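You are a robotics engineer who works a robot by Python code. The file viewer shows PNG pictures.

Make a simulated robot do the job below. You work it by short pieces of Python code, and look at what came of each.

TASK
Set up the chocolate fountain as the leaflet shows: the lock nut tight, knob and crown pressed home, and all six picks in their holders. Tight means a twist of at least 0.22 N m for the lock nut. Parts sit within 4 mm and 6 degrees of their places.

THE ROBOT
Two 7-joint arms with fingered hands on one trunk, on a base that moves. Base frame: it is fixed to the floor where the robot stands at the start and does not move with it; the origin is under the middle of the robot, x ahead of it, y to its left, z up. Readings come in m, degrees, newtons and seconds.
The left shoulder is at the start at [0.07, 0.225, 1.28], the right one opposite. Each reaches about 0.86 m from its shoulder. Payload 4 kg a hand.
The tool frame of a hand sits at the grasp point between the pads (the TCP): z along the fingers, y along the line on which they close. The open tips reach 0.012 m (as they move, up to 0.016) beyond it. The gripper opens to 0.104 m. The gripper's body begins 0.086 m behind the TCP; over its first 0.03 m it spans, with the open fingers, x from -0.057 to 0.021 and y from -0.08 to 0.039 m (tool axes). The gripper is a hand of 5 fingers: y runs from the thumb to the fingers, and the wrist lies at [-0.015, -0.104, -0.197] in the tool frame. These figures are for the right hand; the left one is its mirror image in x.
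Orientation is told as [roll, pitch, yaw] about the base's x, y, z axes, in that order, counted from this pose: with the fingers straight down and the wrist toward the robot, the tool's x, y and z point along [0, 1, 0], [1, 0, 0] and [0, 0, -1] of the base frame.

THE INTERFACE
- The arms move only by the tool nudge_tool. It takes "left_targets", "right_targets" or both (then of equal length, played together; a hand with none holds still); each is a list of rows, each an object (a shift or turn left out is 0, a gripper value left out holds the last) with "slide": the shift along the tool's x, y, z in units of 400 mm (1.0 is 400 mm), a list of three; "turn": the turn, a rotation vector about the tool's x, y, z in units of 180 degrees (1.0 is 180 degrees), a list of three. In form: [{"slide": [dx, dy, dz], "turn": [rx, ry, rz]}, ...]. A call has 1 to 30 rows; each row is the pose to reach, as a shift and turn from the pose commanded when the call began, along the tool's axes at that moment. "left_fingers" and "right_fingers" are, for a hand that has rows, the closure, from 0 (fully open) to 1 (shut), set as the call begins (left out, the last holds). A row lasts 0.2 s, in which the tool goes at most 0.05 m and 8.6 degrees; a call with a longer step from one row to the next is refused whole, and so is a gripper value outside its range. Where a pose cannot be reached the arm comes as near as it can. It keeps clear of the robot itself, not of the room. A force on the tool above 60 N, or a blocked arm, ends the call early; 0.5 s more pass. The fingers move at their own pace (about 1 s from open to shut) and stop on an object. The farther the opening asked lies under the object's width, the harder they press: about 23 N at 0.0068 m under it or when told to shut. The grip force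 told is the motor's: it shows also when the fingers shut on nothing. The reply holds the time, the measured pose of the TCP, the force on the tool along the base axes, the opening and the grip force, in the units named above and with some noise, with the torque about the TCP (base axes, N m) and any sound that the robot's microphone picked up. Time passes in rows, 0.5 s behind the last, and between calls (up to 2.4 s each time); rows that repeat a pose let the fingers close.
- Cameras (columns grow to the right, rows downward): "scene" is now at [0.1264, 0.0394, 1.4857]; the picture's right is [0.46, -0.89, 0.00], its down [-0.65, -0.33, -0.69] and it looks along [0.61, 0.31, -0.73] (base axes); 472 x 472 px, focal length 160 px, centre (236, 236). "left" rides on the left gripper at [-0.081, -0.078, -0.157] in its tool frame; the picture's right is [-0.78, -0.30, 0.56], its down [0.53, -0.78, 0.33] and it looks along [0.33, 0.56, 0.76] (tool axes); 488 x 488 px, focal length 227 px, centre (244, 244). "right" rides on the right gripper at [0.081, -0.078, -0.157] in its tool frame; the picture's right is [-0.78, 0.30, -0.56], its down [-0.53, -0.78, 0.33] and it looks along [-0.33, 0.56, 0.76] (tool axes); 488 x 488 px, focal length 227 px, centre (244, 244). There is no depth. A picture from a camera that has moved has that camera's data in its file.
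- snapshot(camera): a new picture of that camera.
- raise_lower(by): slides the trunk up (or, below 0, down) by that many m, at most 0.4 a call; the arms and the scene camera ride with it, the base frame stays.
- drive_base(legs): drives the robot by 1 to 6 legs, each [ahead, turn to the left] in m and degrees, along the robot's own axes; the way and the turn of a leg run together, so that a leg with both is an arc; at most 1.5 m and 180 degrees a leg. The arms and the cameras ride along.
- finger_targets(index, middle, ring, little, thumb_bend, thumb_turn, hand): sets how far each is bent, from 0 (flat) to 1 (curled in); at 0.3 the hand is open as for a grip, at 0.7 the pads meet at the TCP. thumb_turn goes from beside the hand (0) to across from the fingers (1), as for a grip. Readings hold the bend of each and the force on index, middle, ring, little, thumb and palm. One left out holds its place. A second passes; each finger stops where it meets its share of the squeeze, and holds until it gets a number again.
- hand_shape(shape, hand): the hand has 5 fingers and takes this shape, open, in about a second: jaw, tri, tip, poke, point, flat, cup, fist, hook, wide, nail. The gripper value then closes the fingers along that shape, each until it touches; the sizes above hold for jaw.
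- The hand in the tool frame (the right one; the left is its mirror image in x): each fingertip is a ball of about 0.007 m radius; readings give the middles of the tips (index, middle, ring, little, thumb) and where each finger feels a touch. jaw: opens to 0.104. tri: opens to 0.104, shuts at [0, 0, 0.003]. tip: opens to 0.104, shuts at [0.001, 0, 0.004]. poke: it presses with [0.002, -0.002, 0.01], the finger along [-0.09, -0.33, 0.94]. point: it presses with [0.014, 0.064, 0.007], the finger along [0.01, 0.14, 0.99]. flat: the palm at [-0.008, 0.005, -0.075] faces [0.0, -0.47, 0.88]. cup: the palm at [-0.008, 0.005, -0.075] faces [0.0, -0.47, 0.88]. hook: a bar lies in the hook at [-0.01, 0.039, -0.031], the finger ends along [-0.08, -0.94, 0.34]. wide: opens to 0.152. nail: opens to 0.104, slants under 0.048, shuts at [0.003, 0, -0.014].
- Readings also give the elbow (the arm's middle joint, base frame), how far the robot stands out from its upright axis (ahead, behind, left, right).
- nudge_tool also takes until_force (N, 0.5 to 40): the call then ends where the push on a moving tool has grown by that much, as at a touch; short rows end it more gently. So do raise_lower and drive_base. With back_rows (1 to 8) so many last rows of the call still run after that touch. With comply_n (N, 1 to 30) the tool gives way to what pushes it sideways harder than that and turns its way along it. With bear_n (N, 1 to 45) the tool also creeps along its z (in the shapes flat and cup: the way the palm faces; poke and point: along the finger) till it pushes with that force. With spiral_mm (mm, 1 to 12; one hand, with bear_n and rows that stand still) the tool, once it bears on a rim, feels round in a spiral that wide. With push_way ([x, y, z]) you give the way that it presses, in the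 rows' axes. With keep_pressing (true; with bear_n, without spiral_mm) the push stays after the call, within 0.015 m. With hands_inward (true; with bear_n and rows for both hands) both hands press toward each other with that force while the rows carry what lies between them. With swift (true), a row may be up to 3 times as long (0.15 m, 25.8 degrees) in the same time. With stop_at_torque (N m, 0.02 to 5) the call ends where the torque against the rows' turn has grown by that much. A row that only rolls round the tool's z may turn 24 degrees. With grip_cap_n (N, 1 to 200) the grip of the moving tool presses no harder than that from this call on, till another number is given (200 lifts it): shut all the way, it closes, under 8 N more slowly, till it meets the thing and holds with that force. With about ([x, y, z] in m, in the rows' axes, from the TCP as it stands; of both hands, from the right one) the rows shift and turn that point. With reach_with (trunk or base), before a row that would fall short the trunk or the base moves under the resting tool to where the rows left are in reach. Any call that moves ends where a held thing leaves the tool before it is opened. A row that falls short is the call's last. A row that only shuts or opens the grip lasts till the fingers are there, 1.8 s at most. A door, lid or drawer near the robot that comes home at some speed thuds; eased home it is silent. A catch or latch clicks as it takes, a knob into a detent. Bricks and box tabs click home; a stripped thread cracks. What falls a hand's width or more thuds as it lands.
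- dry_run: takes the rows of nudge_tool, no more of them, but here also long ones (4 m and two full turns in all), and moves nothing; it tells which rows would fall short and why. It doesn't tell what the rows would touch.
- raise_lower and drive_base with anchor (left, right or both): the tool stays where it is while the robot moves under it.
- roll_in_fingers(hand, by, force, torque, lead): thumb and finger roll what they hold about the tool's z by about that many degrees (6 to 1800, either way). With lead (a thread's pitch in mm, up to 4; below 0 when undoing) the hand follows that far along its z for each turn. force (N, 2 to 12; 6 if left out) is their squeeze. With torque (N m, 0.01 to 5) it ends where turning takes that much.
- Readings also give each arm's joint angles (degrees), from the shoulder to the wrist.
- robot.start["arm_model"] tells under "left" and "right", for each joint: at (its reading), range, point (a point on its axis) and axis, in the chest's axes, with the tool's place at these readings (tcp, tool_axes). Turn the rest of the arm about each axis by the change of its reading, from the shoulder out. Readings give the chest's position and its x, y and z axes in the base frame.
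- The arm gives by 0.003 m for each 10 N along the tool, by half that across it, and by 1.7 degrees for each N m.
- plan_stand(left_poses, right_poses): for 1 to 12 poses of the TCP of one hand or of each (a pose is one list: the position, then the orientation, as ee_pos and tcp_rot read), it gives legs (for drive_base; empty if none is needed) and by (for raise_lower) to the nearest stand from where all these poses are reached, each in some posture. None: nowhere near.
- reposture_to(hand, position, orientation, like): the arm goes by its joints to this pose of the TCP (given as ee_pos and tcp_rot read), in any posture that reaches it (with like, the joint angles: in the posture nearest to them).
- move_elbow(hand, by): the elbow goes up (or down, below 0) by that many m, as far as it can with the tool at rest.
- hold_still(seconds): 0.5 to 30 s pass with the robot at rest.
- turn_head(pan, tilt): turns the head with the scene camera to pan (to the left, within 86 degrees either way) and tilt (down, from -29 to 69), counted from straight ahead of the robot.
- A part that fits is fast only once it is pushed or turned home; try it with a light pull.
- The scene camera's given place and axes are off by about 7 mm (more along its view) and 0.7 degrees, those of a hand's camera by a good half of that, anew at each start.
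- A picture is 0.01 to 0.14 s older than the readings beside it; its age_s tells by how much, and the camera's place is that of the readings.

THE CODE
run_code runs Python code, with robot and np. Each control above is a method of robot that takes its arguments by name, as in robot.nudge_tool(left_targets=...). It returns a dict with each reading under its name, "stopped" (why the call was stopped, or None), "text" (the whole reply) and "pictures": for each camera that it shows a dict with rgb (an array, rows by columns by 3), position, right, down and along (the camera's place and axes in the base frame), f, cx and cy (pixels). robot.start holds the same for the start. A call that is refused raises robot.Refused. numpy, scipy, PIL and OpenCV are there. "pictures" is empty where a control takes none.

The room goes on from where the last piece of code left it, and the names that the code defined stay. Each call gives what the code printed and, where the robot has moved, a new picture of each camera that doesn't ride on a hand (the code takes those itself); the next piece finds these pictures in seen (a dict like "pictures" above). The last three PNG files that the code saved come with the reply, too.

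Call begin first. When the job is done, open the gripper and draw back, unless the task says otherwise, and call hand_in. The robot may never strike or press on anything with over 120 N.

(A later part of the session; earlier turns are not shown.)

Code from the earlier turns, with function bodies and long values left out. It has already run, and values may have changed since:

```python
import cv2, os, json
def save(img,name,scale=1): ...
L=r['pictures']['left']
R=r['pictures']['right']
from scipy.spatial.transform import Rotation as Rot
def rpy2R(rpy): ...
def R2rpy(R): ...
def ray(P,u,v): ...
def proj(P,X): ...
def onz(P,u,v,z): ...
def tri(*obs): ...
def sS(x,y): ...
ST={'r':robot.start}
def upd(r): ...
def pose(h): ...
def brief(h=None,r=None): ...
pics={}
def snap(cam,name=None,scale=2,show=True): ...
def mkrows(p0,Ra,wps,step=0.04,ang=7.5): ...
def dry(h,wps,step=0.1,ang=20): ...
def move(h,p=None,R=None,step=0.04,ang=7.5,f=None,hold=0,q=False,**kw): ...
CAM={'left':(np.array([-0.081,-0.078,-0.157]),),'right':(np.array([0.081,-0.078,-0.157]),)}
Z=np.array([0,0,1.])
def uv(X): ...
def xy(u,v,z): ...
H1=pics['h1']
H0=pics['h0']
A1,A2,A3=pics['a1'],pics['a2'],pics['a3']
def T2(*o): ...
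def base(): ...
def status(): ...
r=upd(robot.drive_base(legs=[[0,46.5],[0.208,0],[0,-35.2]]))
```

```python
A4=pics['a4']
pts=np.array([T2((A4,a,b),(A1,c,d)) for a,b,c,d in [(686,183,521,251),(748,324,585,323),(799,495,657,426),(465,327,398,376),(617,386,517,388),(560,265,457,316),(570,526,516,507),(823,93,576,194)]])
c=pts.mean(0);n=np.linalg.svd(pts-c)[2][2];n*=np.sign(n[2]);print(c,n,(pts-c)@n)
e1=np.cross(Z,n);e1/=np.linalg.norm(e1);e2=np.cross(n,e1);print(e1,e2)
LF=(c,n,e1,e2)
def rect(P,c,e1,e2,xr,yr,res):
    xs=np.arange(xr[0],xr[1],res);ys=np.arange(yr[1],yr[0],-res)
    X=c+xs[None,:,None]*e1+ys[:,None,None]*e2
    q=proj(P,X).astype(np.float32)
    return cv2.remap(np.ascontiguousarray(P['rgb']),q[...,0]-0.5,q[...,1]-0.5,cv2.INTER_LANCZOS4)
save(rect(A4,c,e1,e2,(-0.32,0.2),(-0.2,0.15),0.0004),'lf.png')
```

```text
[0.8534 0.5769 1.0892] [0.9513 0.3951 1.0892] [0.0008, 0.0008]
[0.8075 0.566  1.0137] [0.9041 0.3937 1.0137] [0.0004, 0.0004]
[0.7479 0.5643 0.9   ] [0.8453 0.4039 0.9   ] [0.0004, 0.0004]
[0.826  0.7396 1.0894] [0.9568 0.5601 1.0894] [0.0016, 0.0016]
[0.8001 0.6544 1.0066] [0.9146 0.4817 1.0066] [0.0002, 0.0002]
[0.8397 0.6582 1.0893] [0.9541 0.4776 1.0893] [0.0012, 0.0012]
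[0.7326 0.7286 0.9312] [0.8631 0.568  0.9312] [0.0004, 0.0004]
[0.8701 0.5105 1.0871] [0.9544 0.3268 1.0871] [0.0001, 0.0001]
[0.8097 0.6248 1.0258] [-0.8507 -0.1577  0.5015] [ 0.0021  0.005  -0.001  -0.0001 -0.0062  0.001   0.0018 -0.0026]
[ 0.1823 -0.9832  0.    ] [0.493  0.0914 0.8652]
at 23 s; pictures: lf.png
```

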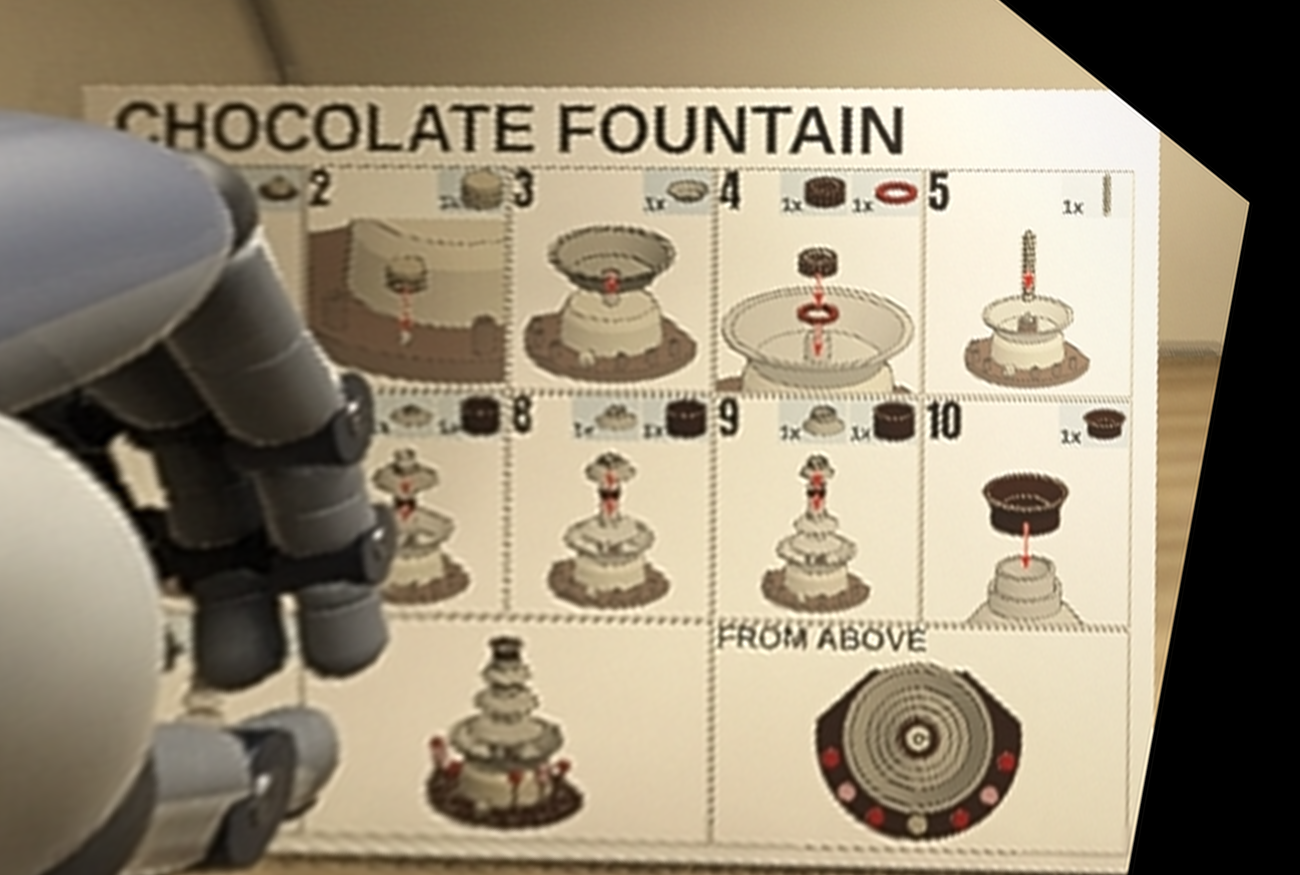

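```python
def ldist(p): return float((np.array(p)-LF[0])@LF[1])
def showlf(name,P,xr,yr,res=0.00025): save(rect(P,LF[0],LF[2],LF[3],xr,yr,res),name+'.png')
p=xy(0.86,0.57,1.04);print(ldist(p))
move('left',p,rpy2R([0,-8,37]));status()
P=snap('left','a5',show=False);showlf('lf1',P,(-0.2,0.16),(-0.1,0.1))
p=xy(0.81,0.56,0.995);print(ldist(p))
move('left',p,rpy2R([0,0,37]));status()
P=snap('left','a6');showlf('lf2',P,(-0.2,0.16),(-0.19,0.0))
```

```text
0.05904681911002093
left t 24.7 p [0.7285, 0.7286, 1.039] rot [-0.4, -8.1, 37.1] F [-0.2, -0.5, 0.0] T [0.01, 0.0, 0.01] w 0.0103 g 0.1 ff [0.0, 0.1, 0.0, 0.0, 0.1, 0.0] stop None
base uv [0.1695 0.1152] head 10.8 chest z 1.2785 stop None
  left uv [0.8591 0.5687 1.039 ] rot [-0.4, -8.1, 37.1] elbow [0.4678 0.5697 1.3655] q [-64.4, 133.9, 32.1, 75.6, 67.6, -32.9, 77.3]
  right uv [ 0.5878 -0.0687  1.1994] rot [-0.1, 0.1, 10.7] elbow [ 0.4183 -0.3807  1.3292] q [103.4, 57.5, -76.8, 136.4, 76.5, -94.2, 76.9]
0.07958388083256694
left t 26.2 p [0.6819, 0.7077, 0.9944] rot [0.2, -0.2, 37.0] F [-1.2, -0.1, 0.2] T [0.04, 0.01, 0.01] w 0.0103 g 0.0 ff [0.0, 0.1, 0.0, 0.1, 0.1, 0.0] stop None
base uv [0.1695 0.1152] head 10.8 chest z 1.2785 stop None
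  left uv [0.8093 0.5575 0.9944] rot [0.2, -0.2, 37.0] elbow [0.4524 0.5812 1.3628] q [-64.4, 131.0, 30.2, 81.9, 71.2, -34.7, 75.2]
  right uv [ 0.5881 -0.0687  1.1993] rot [-0.1, 0.1, 10.8] elbow [ 0.4183 -0.3807  1.3292] q [103.4, 57.5, -76.8, 136.4, 76.5, -94.2, 76.9]
at 26 s; pictures: scene, lf1.png, a6.png, lf2.png
```

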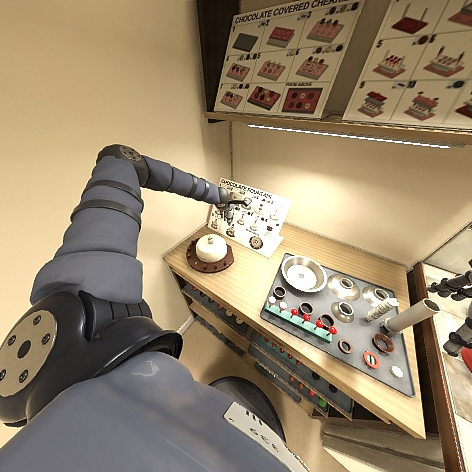

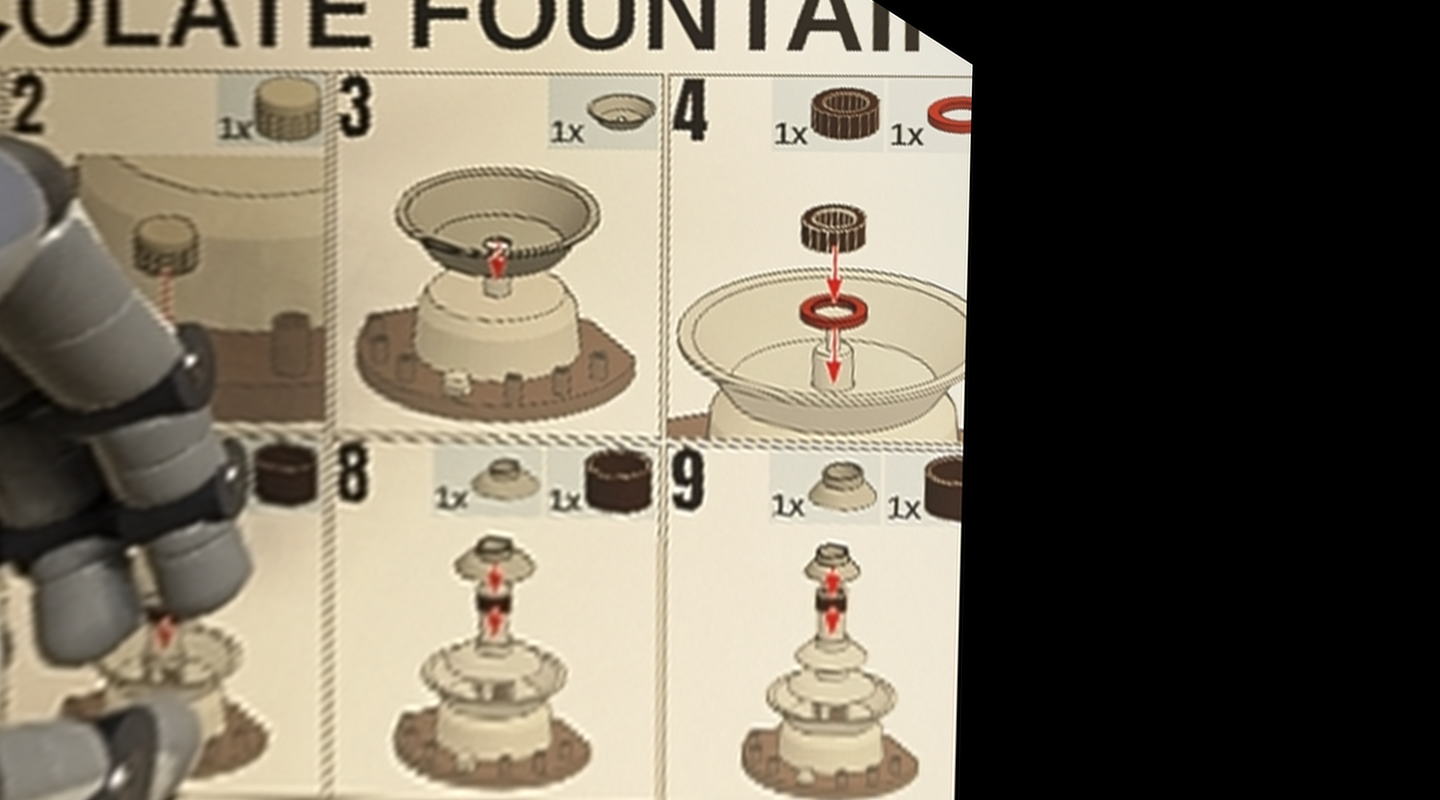

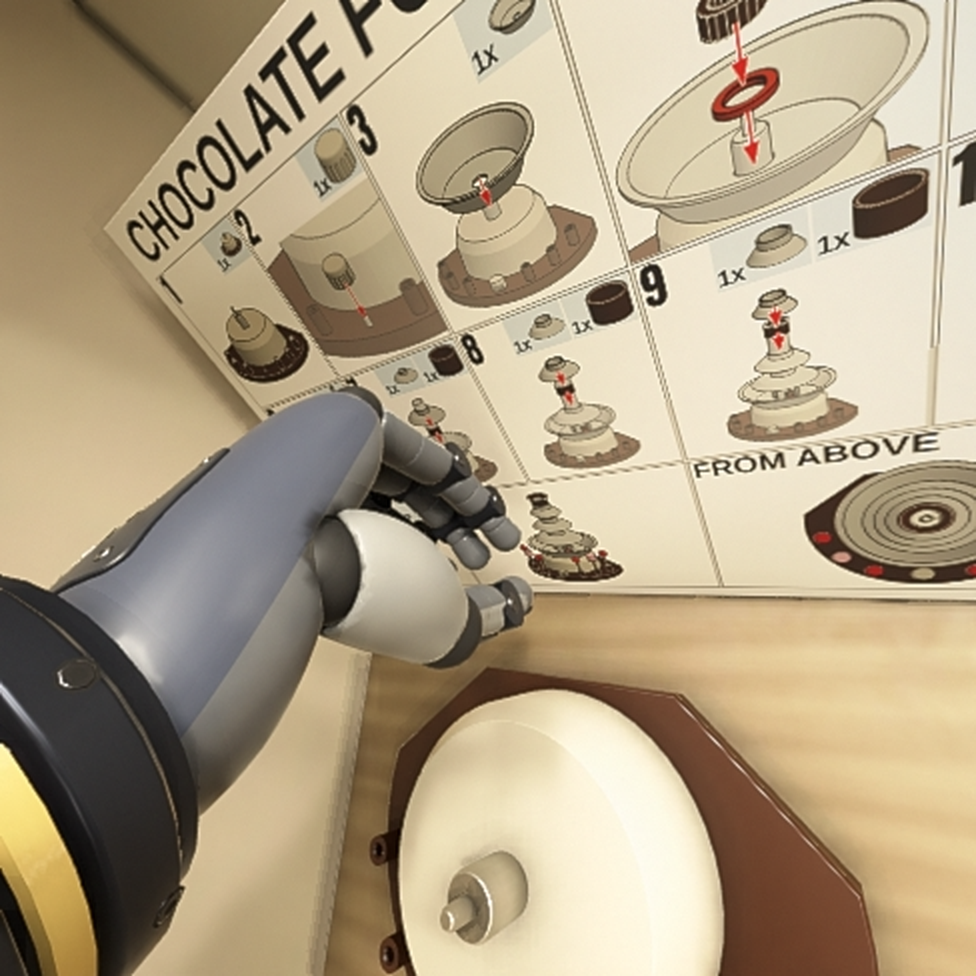

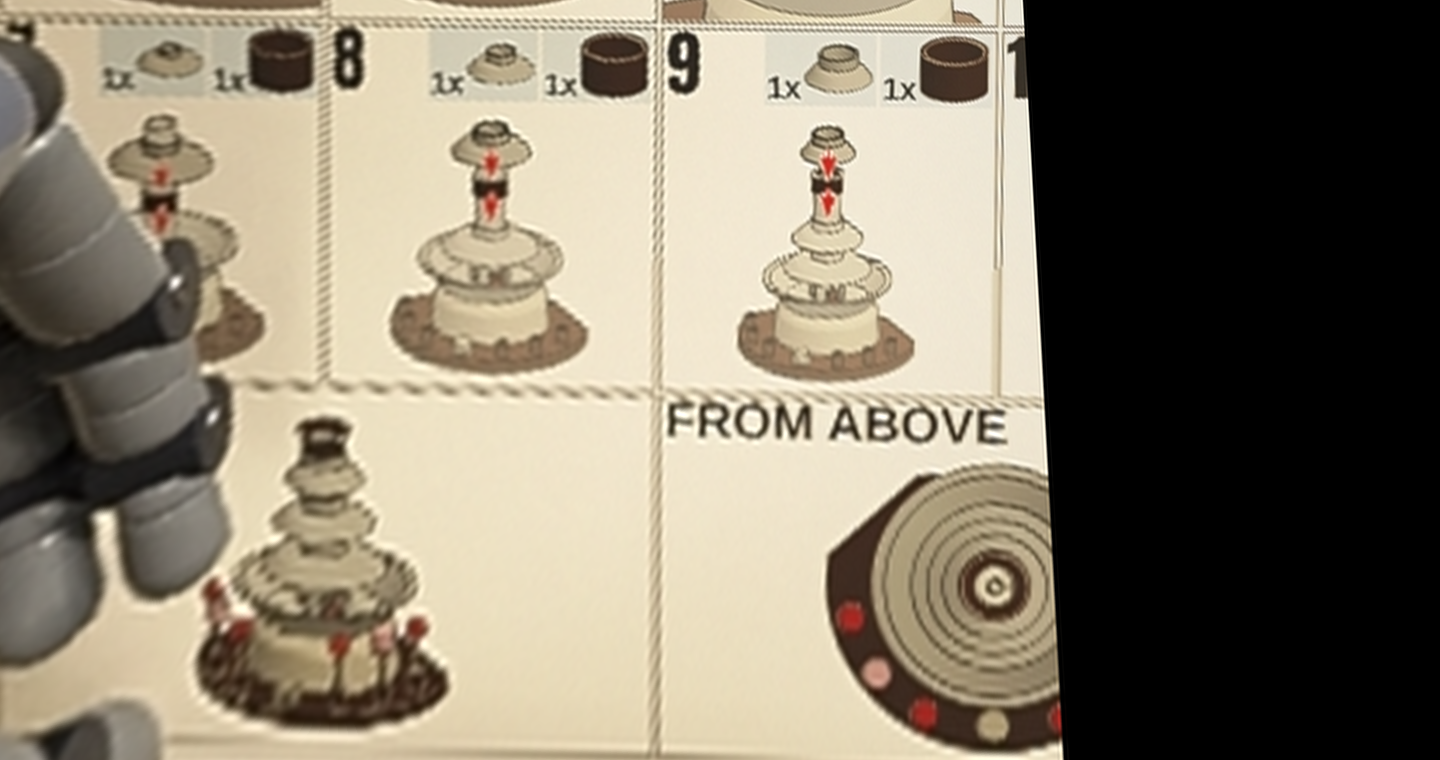

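```python
p=xy(0.755,0.66,1.0);print(ldist(p))
dry('left',[(xy(0.78,0.6,1.01),rpy2R([0,0,50])),(p,rpy2R([0,8,68]))])
```

```text
0.131170894447996
every row is in reach
left fingertips at the last pose, as now bent (base frame): [[0.618, 0.808, 0.995], [0.602, 0.814, 0.995], [0.588, 0.821, 0.999], [0.575, 0.831, 1.01], [0.603, 0.787, 0.999]]
at 26 s; pictures: scene
```

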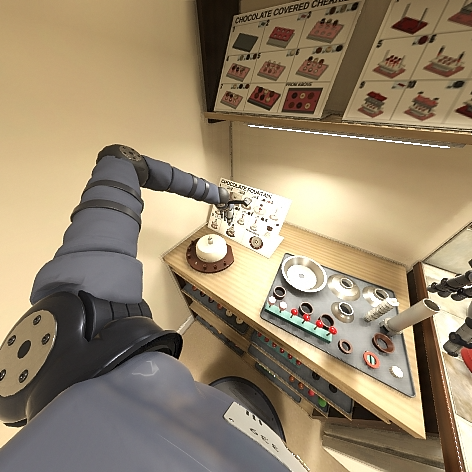

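```python
move('left',xy(0.79,0.6,1.01),rpy2R([0,0,50]),q=True)
move('left',xy(0.77,0.645,1.0),rpy2R([0,5,68]));status()
P=snap('left','a7');showlf('lf1',P,(-0.29,-0.03),(-0.18,0.1),0.00025)
```

```text
left t 28.3 p [0.6271, 0.7843, 0.9998] rot [-0.1, 5.0, 68.3] F [0.8, 0.3, -0.4] T [-0.01, -0.01, 0.0] w 0.0103 g 0.1 ff [0.0, 0.0, 0.0, 0.1, 0.0, 0.1] stop None
base uv [0.1695 0.1152] head 10.8 chest z 1.2809 stop None
  left uv [0.7709 0.6435 0.9998] rot [-0.1, 5.0, 68.3] elbow [0.4415 0.5919 1.3609] q [-62.9, 128.6, 27.2, 75.2, 82.3, -48.6, 86.6]
  right uv [ 0.5881 -0.0685  1.1993] rot [-0.2, 0.1, 10.8] elbow [ 0.4207 -0.3806  1.3309] q [103.2, 57.6, -76.9, 136.5, 76.3, -94.1, 77.0]
at 28 s; pictures: scene, a7.png, lf1.png
```

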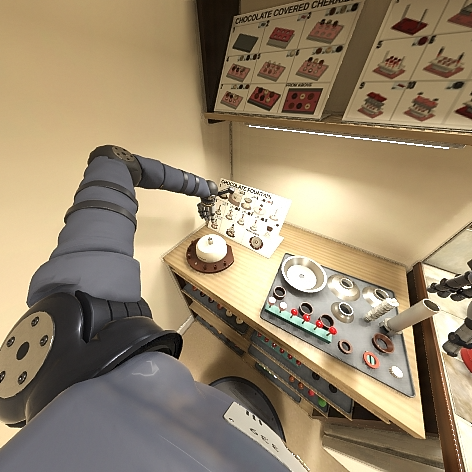

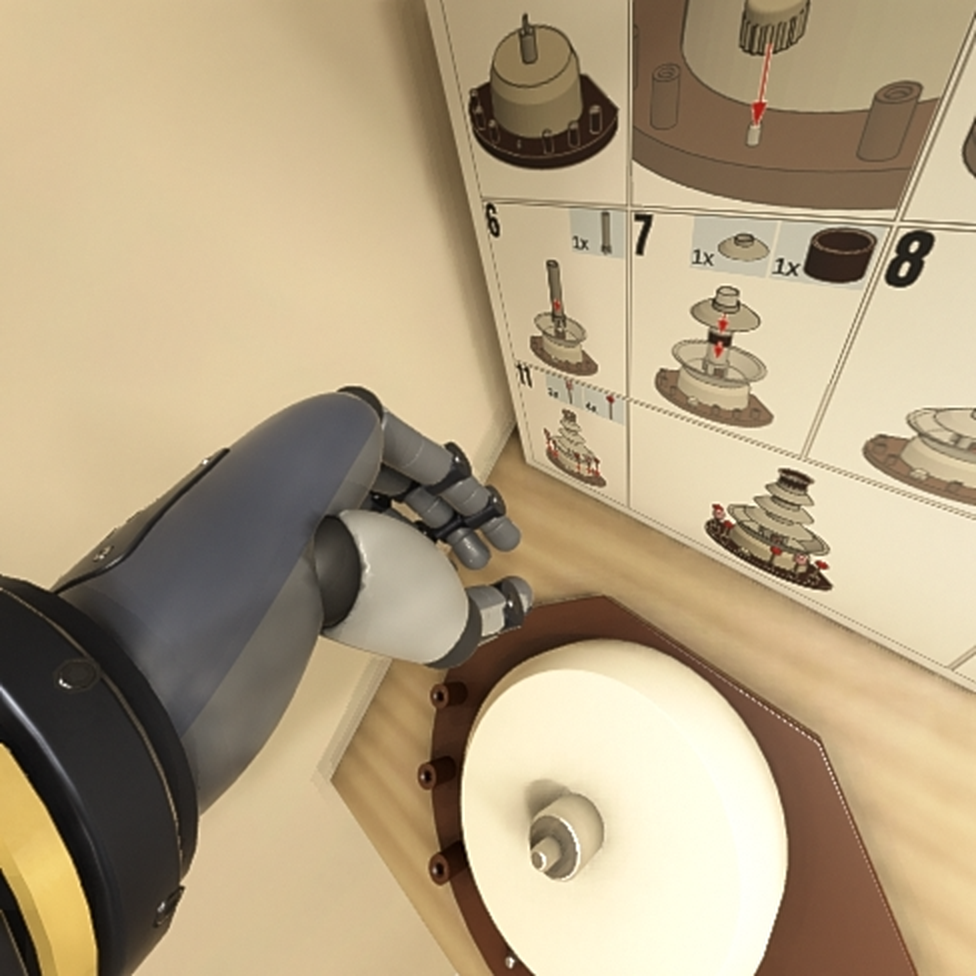

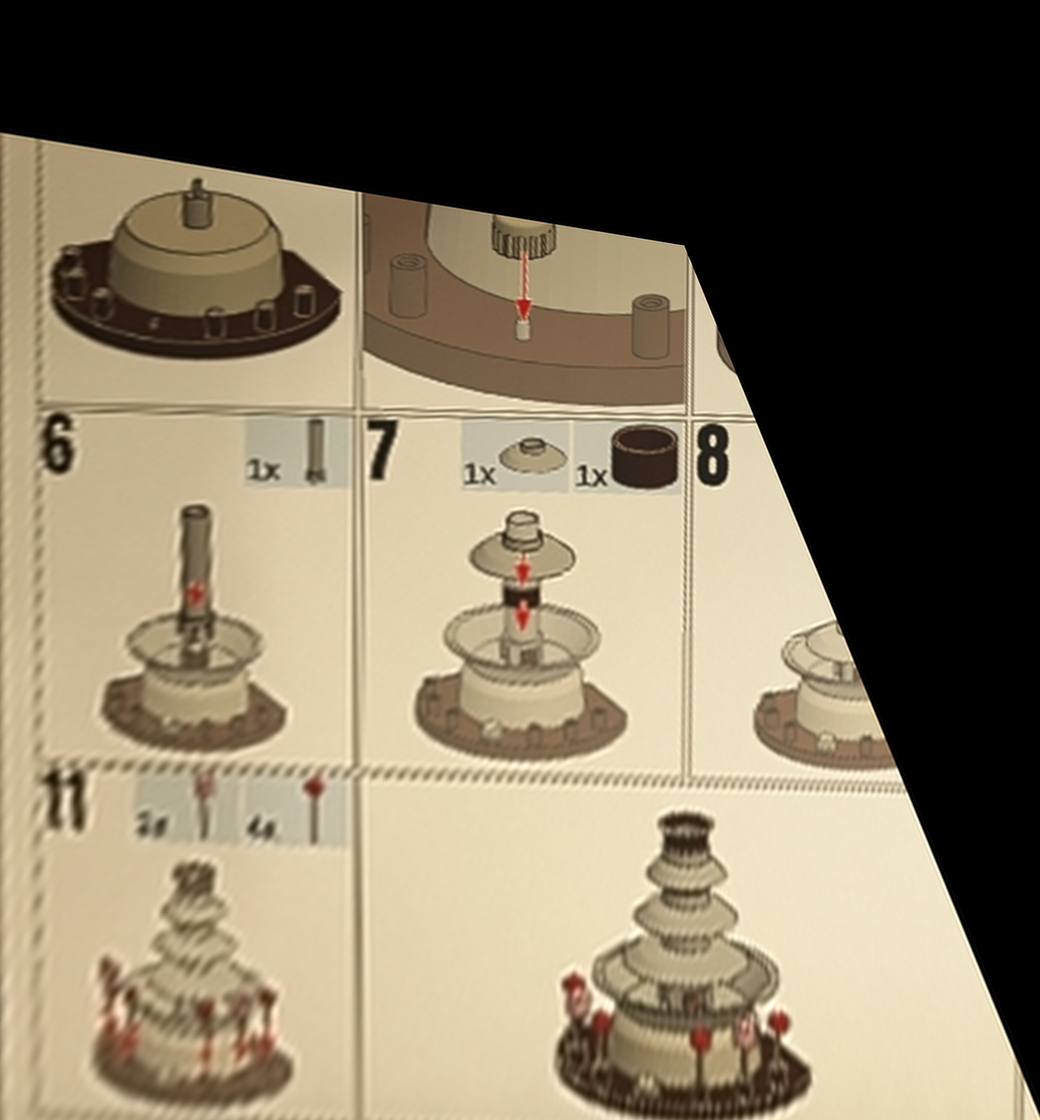

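```python
move('left',xy(0.79,0.58,1.02),rpy2R([0,0,45]),q=True)
move('left',xy(0.84,0.46,1.03),rpy2R([0,-8,35]));
P=snap('left','a8',show=False);showlf('lf1',P,(-0.06,0.16),(-0.1,0.1),0.0002)
move('left',xy(0.79,0.47,0.985),rpy2R([0,3,33]));status()
P=snap('left','a9');showlf('lf2',P,(-0.06,0.16),(-0.19,0.0),0.0002)
```

```text
left t 31.0 p [0.7329, 0.621, 1.0298] rot [-0.2, -8.1, 35.3] F [0.6, 0.4, 0.4] T [0.0, 0.01, 0.01] w 0.0103 g 0.0 ff [0.1, 0.0, 0.0, 0.0, 0.0, 0.0] stop None
left t 31.8 p [0.681, 0.6197, 0.9835] rot [0.1, 3.0, 33.3] F [-0.8, -0.6, 0.3] T [-0.05, -0.02, 0.02] w 0.0103 g 0.1 ff [0.0, 0.1, 0.1, 0.0, 0.0, 0.1] stop None
base uv [0.1695 0.1152] head 10.8 chest z 1.2809 stop None
  left uv [0.7909 0.4715 0.9835] rot [0.1, 3.0, 33.3] elbow [0.4761 0.5578 1.3749] q [-64.0, 137.4, 30.0, 90.2, 68.6, -37.4, 84.8]
  right uv [ 0.5879 -0.0682  1.1995] rot [-0.2, 0.1, 10.7] elbow [ 0.4207 -0.3806  1.3309] q [103.2, 57.6, -76.9, 136.5, 76.3, -94.1, 77.0]
at 32 s; pictures: scene, lf1.png, a9.png, lf2.png
```

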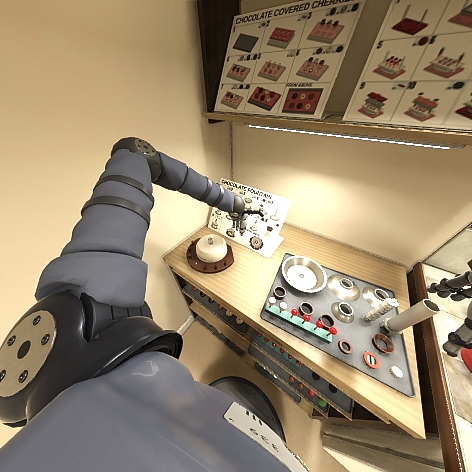

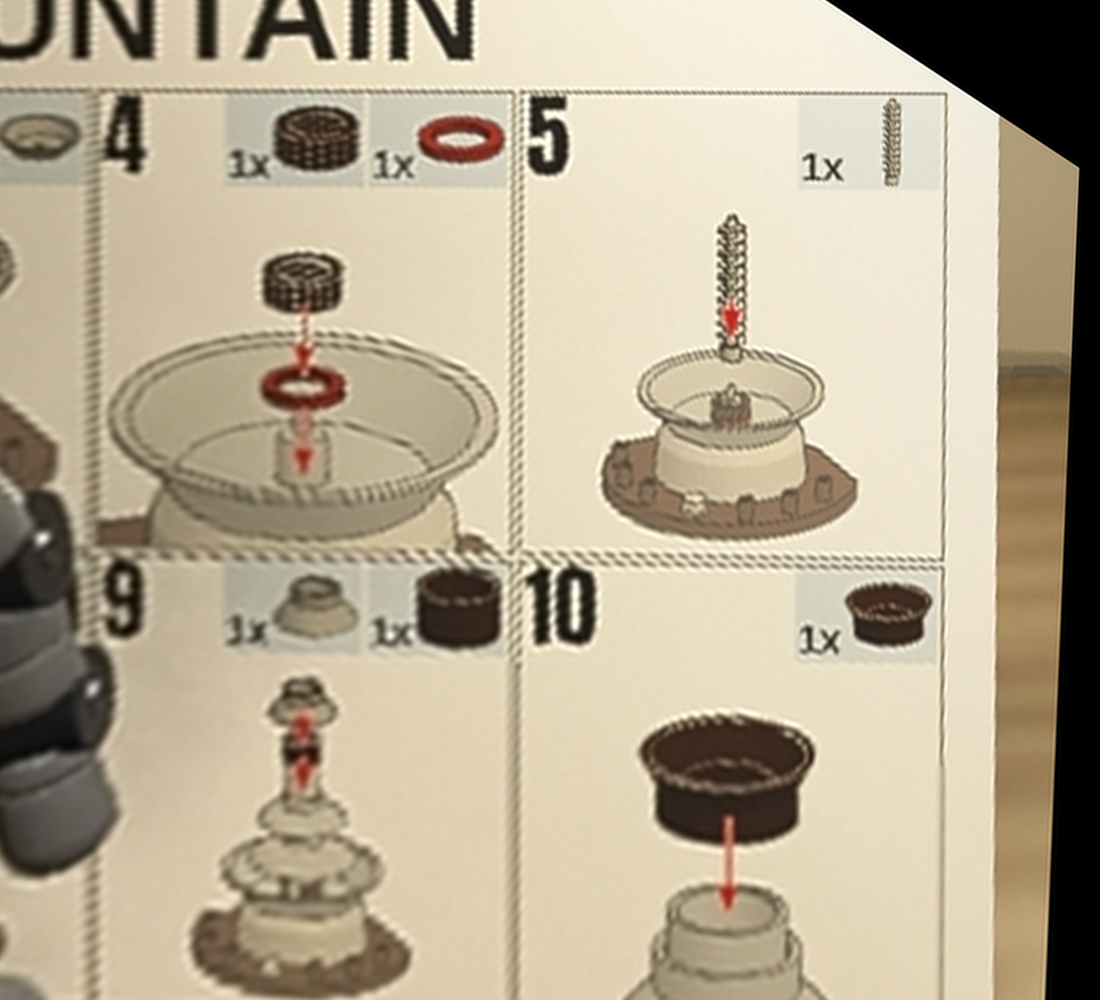

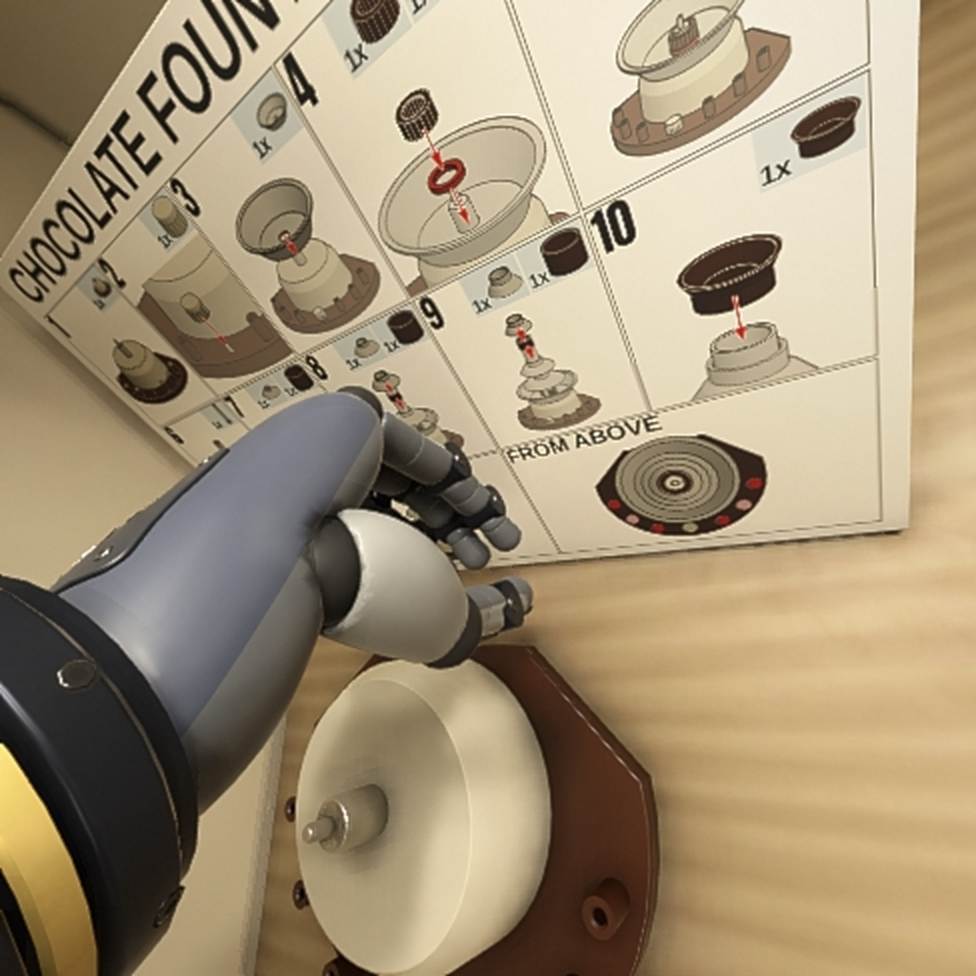

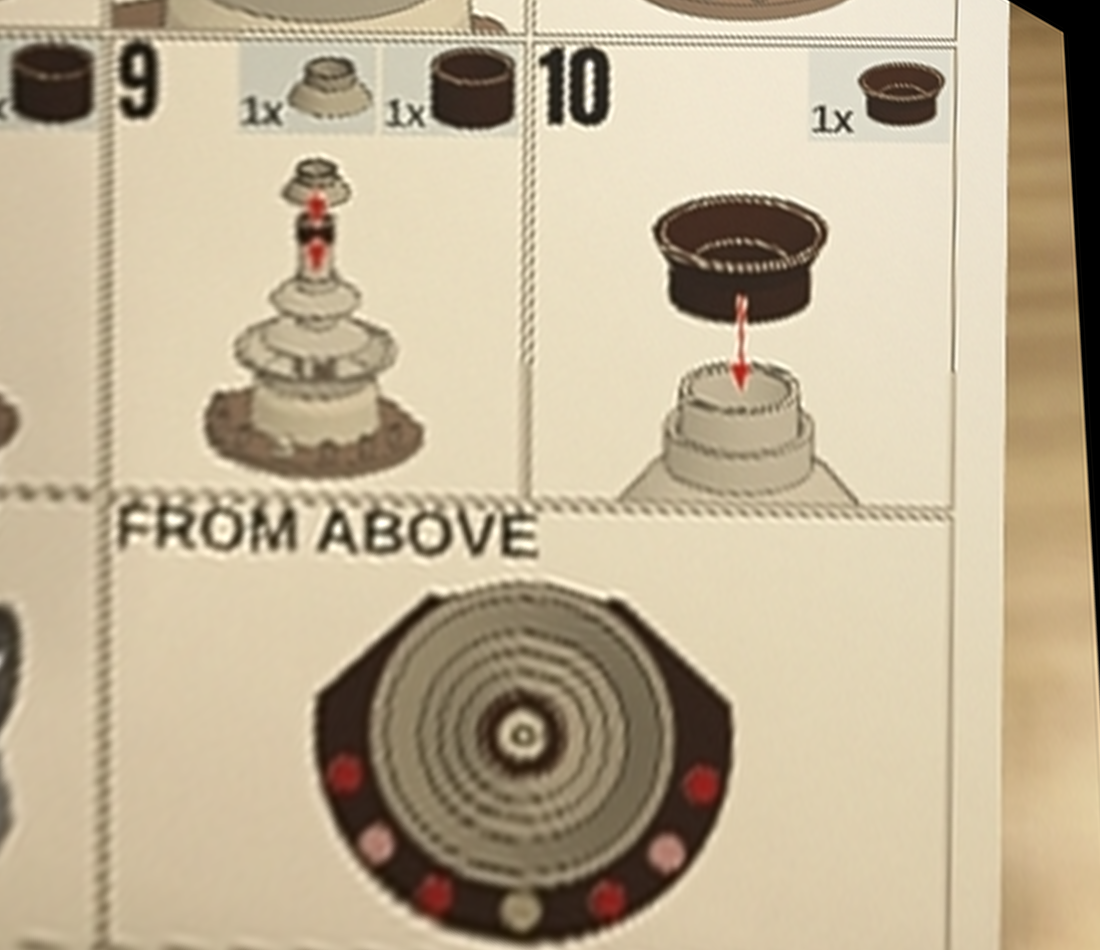

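```python
def snap(cam,name=None,scale=2,show=True):
    r=robot.snapshot(camera=cam); upd(r); P=dict(r['pictures'][cam]); P['cam']=cam
    if cam!='scene':
        P['tp'],P['tR']=pose(cam); P['tips']=np.array(r[cam+'_fingertips']); P['q']=r[cam+'_joint angles']
    if name:
        pics[name]=P
        if show: save(P['rgb'],name+'.png',scale)
    return P
views=[((0.70,0.56,1.04),[0,0,35]),((0.62,0.62,1.02),[0,0,20]),((0.62,0.64,1.03),[0,-15,50]),((0.66,0.62,1.10),[0,15,35]),((0.60,0.60,1.06),[10,0,-10]),((0.56,0.52,1.02),[0,-20,30]),((0.66,0.50,1.08),[-15,0,10]),((0.62,0.45,1.05),[0,0,65])]
for i,(p,rr) in enumerate(views):
    move('left',xy(*p),rpy2R(rr),hold=2,q=True)
    P=snap('left','b%d'%i,show=False)
    print(i,uv(P['tp']),uv(ST['r']['left_elbow']),ST['r']['stopped'],P['tR'].T@(P['position']-P['tp']),P['tR'].T@P['along'])
def sheet(names,fn,cols=3,scale=1):
    ims=[pics[n]['rgb'] for n in names]
    while len(ims)%cols: ims.append(ims[0]*0)
    save(np.vstack([np.hstack(ims[i:i+cols]) for i in range(0,len(ims),cols)]),fn,scale)
sheet(['b%d'%i for i in range(8)],'sh.png')
```

```text
Traceback (most recent call last):
  File "code16", line 13, in <module>
    P=snap('left','b%d'%i,show=False)
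  File "code16", line 5, in snap
    P['tp'],P['tR']=pose(cam); P['tips']=np.array(r[cam+'_fingertips']); P['q']=r[cam+'_joint angles']
                                                  ~^^^^^^^^^^^^^^^^^^^
KeyError: 'left_fingertips'
at 33 s; pictures: scene
```

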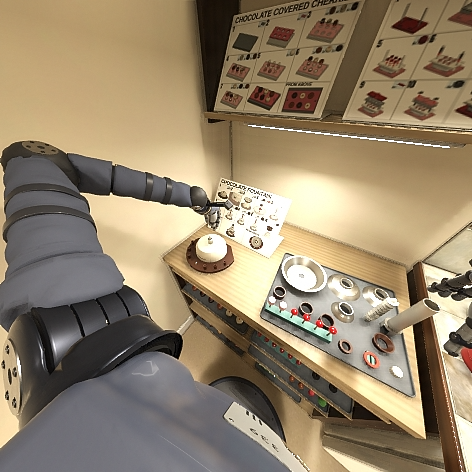

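```python
r=robot.snapshot(camera='left');print(r.keys(),r['text'])
def snap(cam,name=None,scale=2,show=True,still=True):
    if still: upd(robot.hold_still(seconds=0.5))
    r=robot.snapshot(camera=cam); P=dict(r['pictures'][cam]); P['cam']=cam; r=ST['r']
    if cam!='scene':
        P['tp'],P['tR']=pose(cam); P['tips']=np.array(r[cam+'_fingertips']); P['q']=r[cam+'_joint angles']
    if name:
        pics[name]=P
        if show: save(P['rgb'],name+'.png',scale)
    return P
for i,(p,rr) in enumerate(views):
    move('left',xy(*p),rpy2R(rr),q=True)
    P=snap('left','b%d'%i,show=False)
    print(i,uv(P['tp']),uv(ST['r']['left_elbow']),ST['r']['stopped'],P['tR'].T@(P['position']-P['tp']),P['tR'].T@P['along'])
def sheet(names,fn,cols=3,scale=1):
    ims=[pics[n]['rgb'] for n in names]
    while len(ims)%cols: ims.append(ims[0]*0)
    save(np.vstack([np.hstack(ims[i:i+cols]) for i in range(0,len(ims),cols)]),fn,scale)
sheet(['b%d'%i for i in range(8)],'sh.png')
```

```text
dict_keys(['stopped', 'text', 'taken', 'pictures']) taken
0 [0.7004 0.5598 1.0413] [0.3451 0.6397 1.3795] None [-0.0832 -0.0784 -0.1564] [0.3372 0.5537 0.7614]
1 [0.6185 0.6195 1.0205] [0.2553 0.6519 1.3883] None [-0.0835 -0.0785 -0.1565] [0.3352 0.5579 0.7593]
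2 [0.6225 0.6407 1.0316] [0.2383 0.6641 1.3346] None [-0.0816 -0.0781 -0.1569] [0.3348 0.5545 0.7618]
3 [0.6631 0.6187 1.0995] [0.3209 0.6563 1.2116] None [-0.0806 -0.0788 -0.1557] [0.3351 0.5556 0.7609]
4 [0.5975 0.6015 1.0574] [0.2119 0.6534 1.3813] None [-0.083  -0.0782 -0.1582] [0.3332 0.5549 0.7622]
5 [0.5629 0.5179 1.0217] [0.1913 0.6654 1.3082] None [-0.0794 -0.0797 -0.1559] [0.3335 0.5572 0.7606]
6 [0.6556 0.5016 1.0816] [0.2593 0.6697 1.2821] None [-0.0812 -0.0783 -0.1551] [0.3336 0.5565 0.7609]
7 [0.6224 0.4494 1.0485] [0.379  0.6331 1.215 ] None [-0.081  -0.0763 -0.1566] [0.3337 0.5572 0.7603]
at 50 s; pictures: scene, sh.png
```

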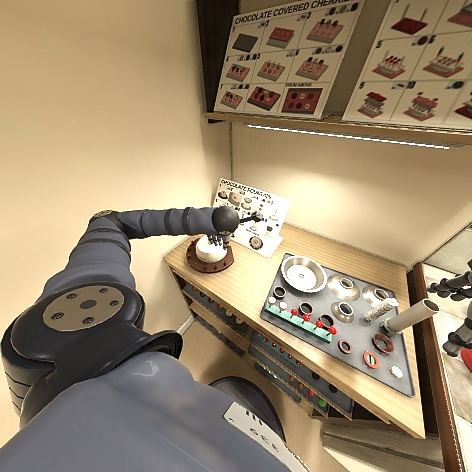

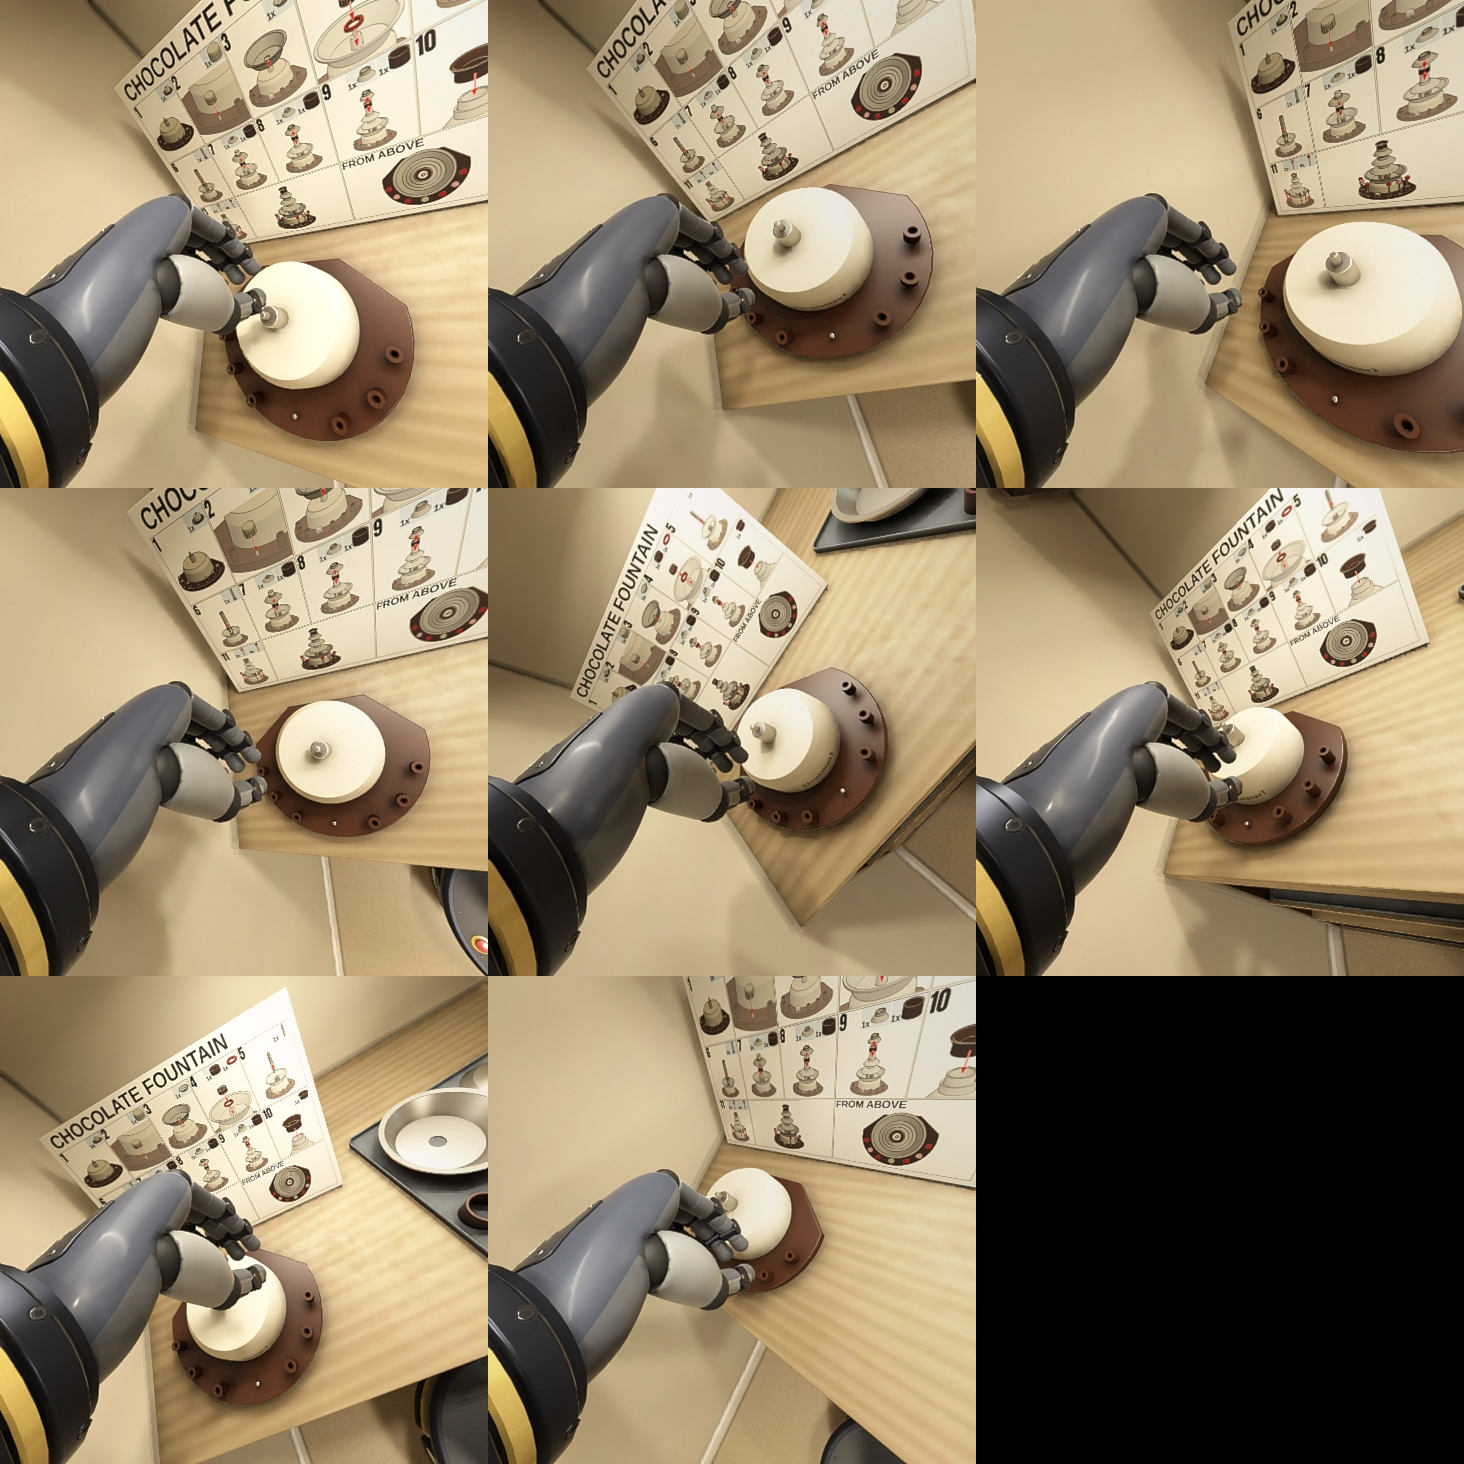

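```python
from scipy.optimize import least_squares
def handmask(P):
    m=np.zeros((488,488),np.uint8)
    poly=np.array([(0,280),(90,215),(165,186),(190,190),(245,225),(270,270),(272,320),(240,345),(170,340),(110,420),(100,488),(0,488)])
    if P.get('cam')=='right': poly[:,0]=488-poly[:,0]
    cv2.fillPoly(m,[poly],255); return m
res=0.0006; XR=(-0.29,0.14);YR=(-0.17,0.12)
def rectg(P):
    g=rect(P,LF[0],LF[2],LF[3],XR,YR,res)
    Q=dict(P);Q['rgb']=255-handmask(P)
    m=rect(Q,LF[0],LF[2],LF[3],XR,YR,res)>250
    return cv2.GaussianBlur(cv2.cvtColor(g,cv2.COLOR_RGB2GRAY).astype(np.float32),(0,0),1.2),m
names=['b%d'%i for i in range(8)]+['a4','a5','a6','a7','a8','a9']
G={n:rectg(pics[n]) for n in names}
ref,rm=G['b5']
pts=cv2.goodFeaturesToTrack(ref,120,0.03,22,mask=cv2.erode(rm.astype(np.uint8),np.ones((41,41))),blockSize=9)[:,0].astype(int)
def r2X(x,y): return LF[0]+(XR[0]+x*res)*LF[2]+(YR[1]-y*res)*LF[3]
obs=[];X0=[]
hw=14;sw=22
def subpix(cc):
    _,mx,_,(x,y)=cv2.minMaxLoc(cc)
    if not(0<x<cc.shape[1]-1 and 0<y<cc.shape[0]-1): return 0,0,0
    dx=0.5*(cc[y,x-1]-cc[y,x+1])/(cc[y,x-1]-2*cc[y,x]+cc[y,x+1]);dy=0.5*(cc[y-1,x]-cc[y+1,x])/(cc[y-1,x]-2*cc[y,x]+cc[y+1,x])
    return mx,x+dx,y+dy
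for (x,y) in pts:
    if not(hw+sw<x<ref.shape[1]-hw-sw-1 and hw+sw<y<ref.shape[0]-hw-sw-1): continue
    t=ref[y-hw:y+hw+1,x-hw:x+hw+1]; o=[]
    for n in names:
        g,m=G[n]
        cc=cv2.matchTemplate(g[y-hw-sw:y+hw+sw+1,x-hw-sw:x+hw+sw+1],t,cv2.TM_CCOEFF_NORMED)
        mx,a,b=subpix(cc)
        if mx<0.85: continue
        xx,yy=x+a-sw,y+b-sw
        if not m[int(yy)-hw:int(yy)+hw+1,int(xx)-hw:int(xx)+hw+1].all(): continue
        o.append((n,len(X0),*proj(pics[n],r2X(xx,yy))))
    if len(o)>=5: obs+=o;X0.append(r2X(x,y))
print(len(X0),len(obs),{n:sum(o[0]==n for o in obs) for n in names})
def campose(P): return np.array(P['position']),Rot.from_matrix(np.stack([P['right'],P['down'],P['along']],1)).as_matrix()
def BA(obs,X0,mode='given',free=0):
    ns=sorted(set(o[0] for o in obs));ni=np.array([ns.index(o[0]) for o in obs]);pi=np.array([o[1] for o in obs]);q=np.array([o[2:] for o in obs])
    if mode=='given': ps=[campose(pics[n]) for n in ns]
    else: ps=[(pics[n]['tp']+pics[n]['tR']@CAM['left'][0],pics[n]['tR']@Rot.from_matrix(CAM['left'][1]).as_matrix()) for n in ns]
    cp=np.array([p[0] for p in ps]);cR=np.array([p[1] for p in ps]);N=len(ns)
    def f(x):
        X=x[7:7+3*len(X0)].reshape(-1,3)
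        p=cp+cR@x[:3];R_=cR@Rot.from_rotvec(x[3:6]).as_matrix();ex=[]
        if free:
            d=x[7+3*len(X0):].reshape(N,6);p=p+d[:,:3];R_=Rot.from_rotvec(d[:,3:]).as_matrix()@R_
            ex=(d/np.array([0.001]*3+[0.002]*3)*0.25/free).ravel()
        c=np.einsum('nij,ni->nj',R_[ni],X[pi]-p[ni])
        return np.r_[(244+(227.1+x[6])*c[:,:2]/c[:,2:]-q).ravel(),ex,x[6]*10]
    x=np.r_[np.zeros(7),np.ravel(X0),np.zeros(6*N if free else 0)]
    s=least_squares(f,x,loss='soft_l1',f_scale=0.4,x_scale='jac',max_nfev=40)
    e=np.linalg.norm(s.fun[:2*len(obs)].reshape(-1,2),axis=1)
    print(mode,free,'dp',s.x[:3]*1000,'drot',np.degrees(s.x[3:6]),'median',np.median(e),'mean',e.mean())
    if free:
        d=s.x[7+3*len(X0):].reshape(N,6);print(np.c_[d[:,:3]*1000,np.degrees(d[:,3:])].round(2))
    return s
ob=[o for o in obs if o[0][0]=='b']
s1=BA(ob,X0,'given');s2=BA(ob,X0,'tcp');s3=BA(obs,X0,'given');s4=BA(obs,X0,'given',1)
```

```text
97 848 {'b0': 75, 'b1': 65, 'b2': 41, 'b3': 60, 'b4': 75, 'b5': 97, 'b6': 67, 'b7': 63, 'a4': 69, 'a5': 50, 'a6': 53, 'a7': 29, 'a8': 46, 'a9': 58}
given 0 dp [-3.4325  7.9894  8.3773] drot [0.3204 0.0605 0.5515] median 0.42896060198128233 mean 0.46477503538932335
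tcp 0 dp [-0.75    3.6306  3.1428] drot [ 0.0611 -0.4677  0.4405] median 0.4340350314089744 mean 0.5370444479084426
given 0 dp [-1.2844  6.7569  6.5789] drot [ 0.109  -0.1997  0.2306] median 0.5665009753439165 mean 0.638094983662444
given 1 dp [-2.6196  4.7746  5.0832] drot [-0.0669 -0.229   0.2563] median 0.061385243064307156 mean 0.07115434229021014
[[ 0.1  -0.17 -0.25 -0.05  0.04  0.01]
 [-0.96  0.05  1.06  0.03 -0.1   0.01]
 [-0.63 -0.19 -0.4   0.03  0.06 -0.02]
 [ 0.56 -0.31 -0.61  0.02 -0.02  0.02]
 [ 0.35 -0.56  0.19  0.08 -0.01 -0.08]
 [-0.35  0.83 -0.16 -0.04 -0.05  0.08]
 [ 0.41  1.33 -0.52  0.01 -0.01 -0.01]
 [ 0.14  0.83  0.27 -0.02  0.   -0.02]
 [-0.13  0.28 -0.46 -0.05  0.    0.03]
 [ 0.64 -0.22 -0.47 -0.03 -0.    0.02]
 [-0.34  0.2  -0.27  0.05  0.03  0.01]
 [ 0.19 -0.59  1.22  0.01  0.01 -0.01]
 [ 0.15 -0.42  0.64  0.03 -0.05 -0.02]
 [-0.23 -0.71  0.1  -0.04  0.03  0.01]]
at 50 s; pictures: none, as the robot has not moved
```

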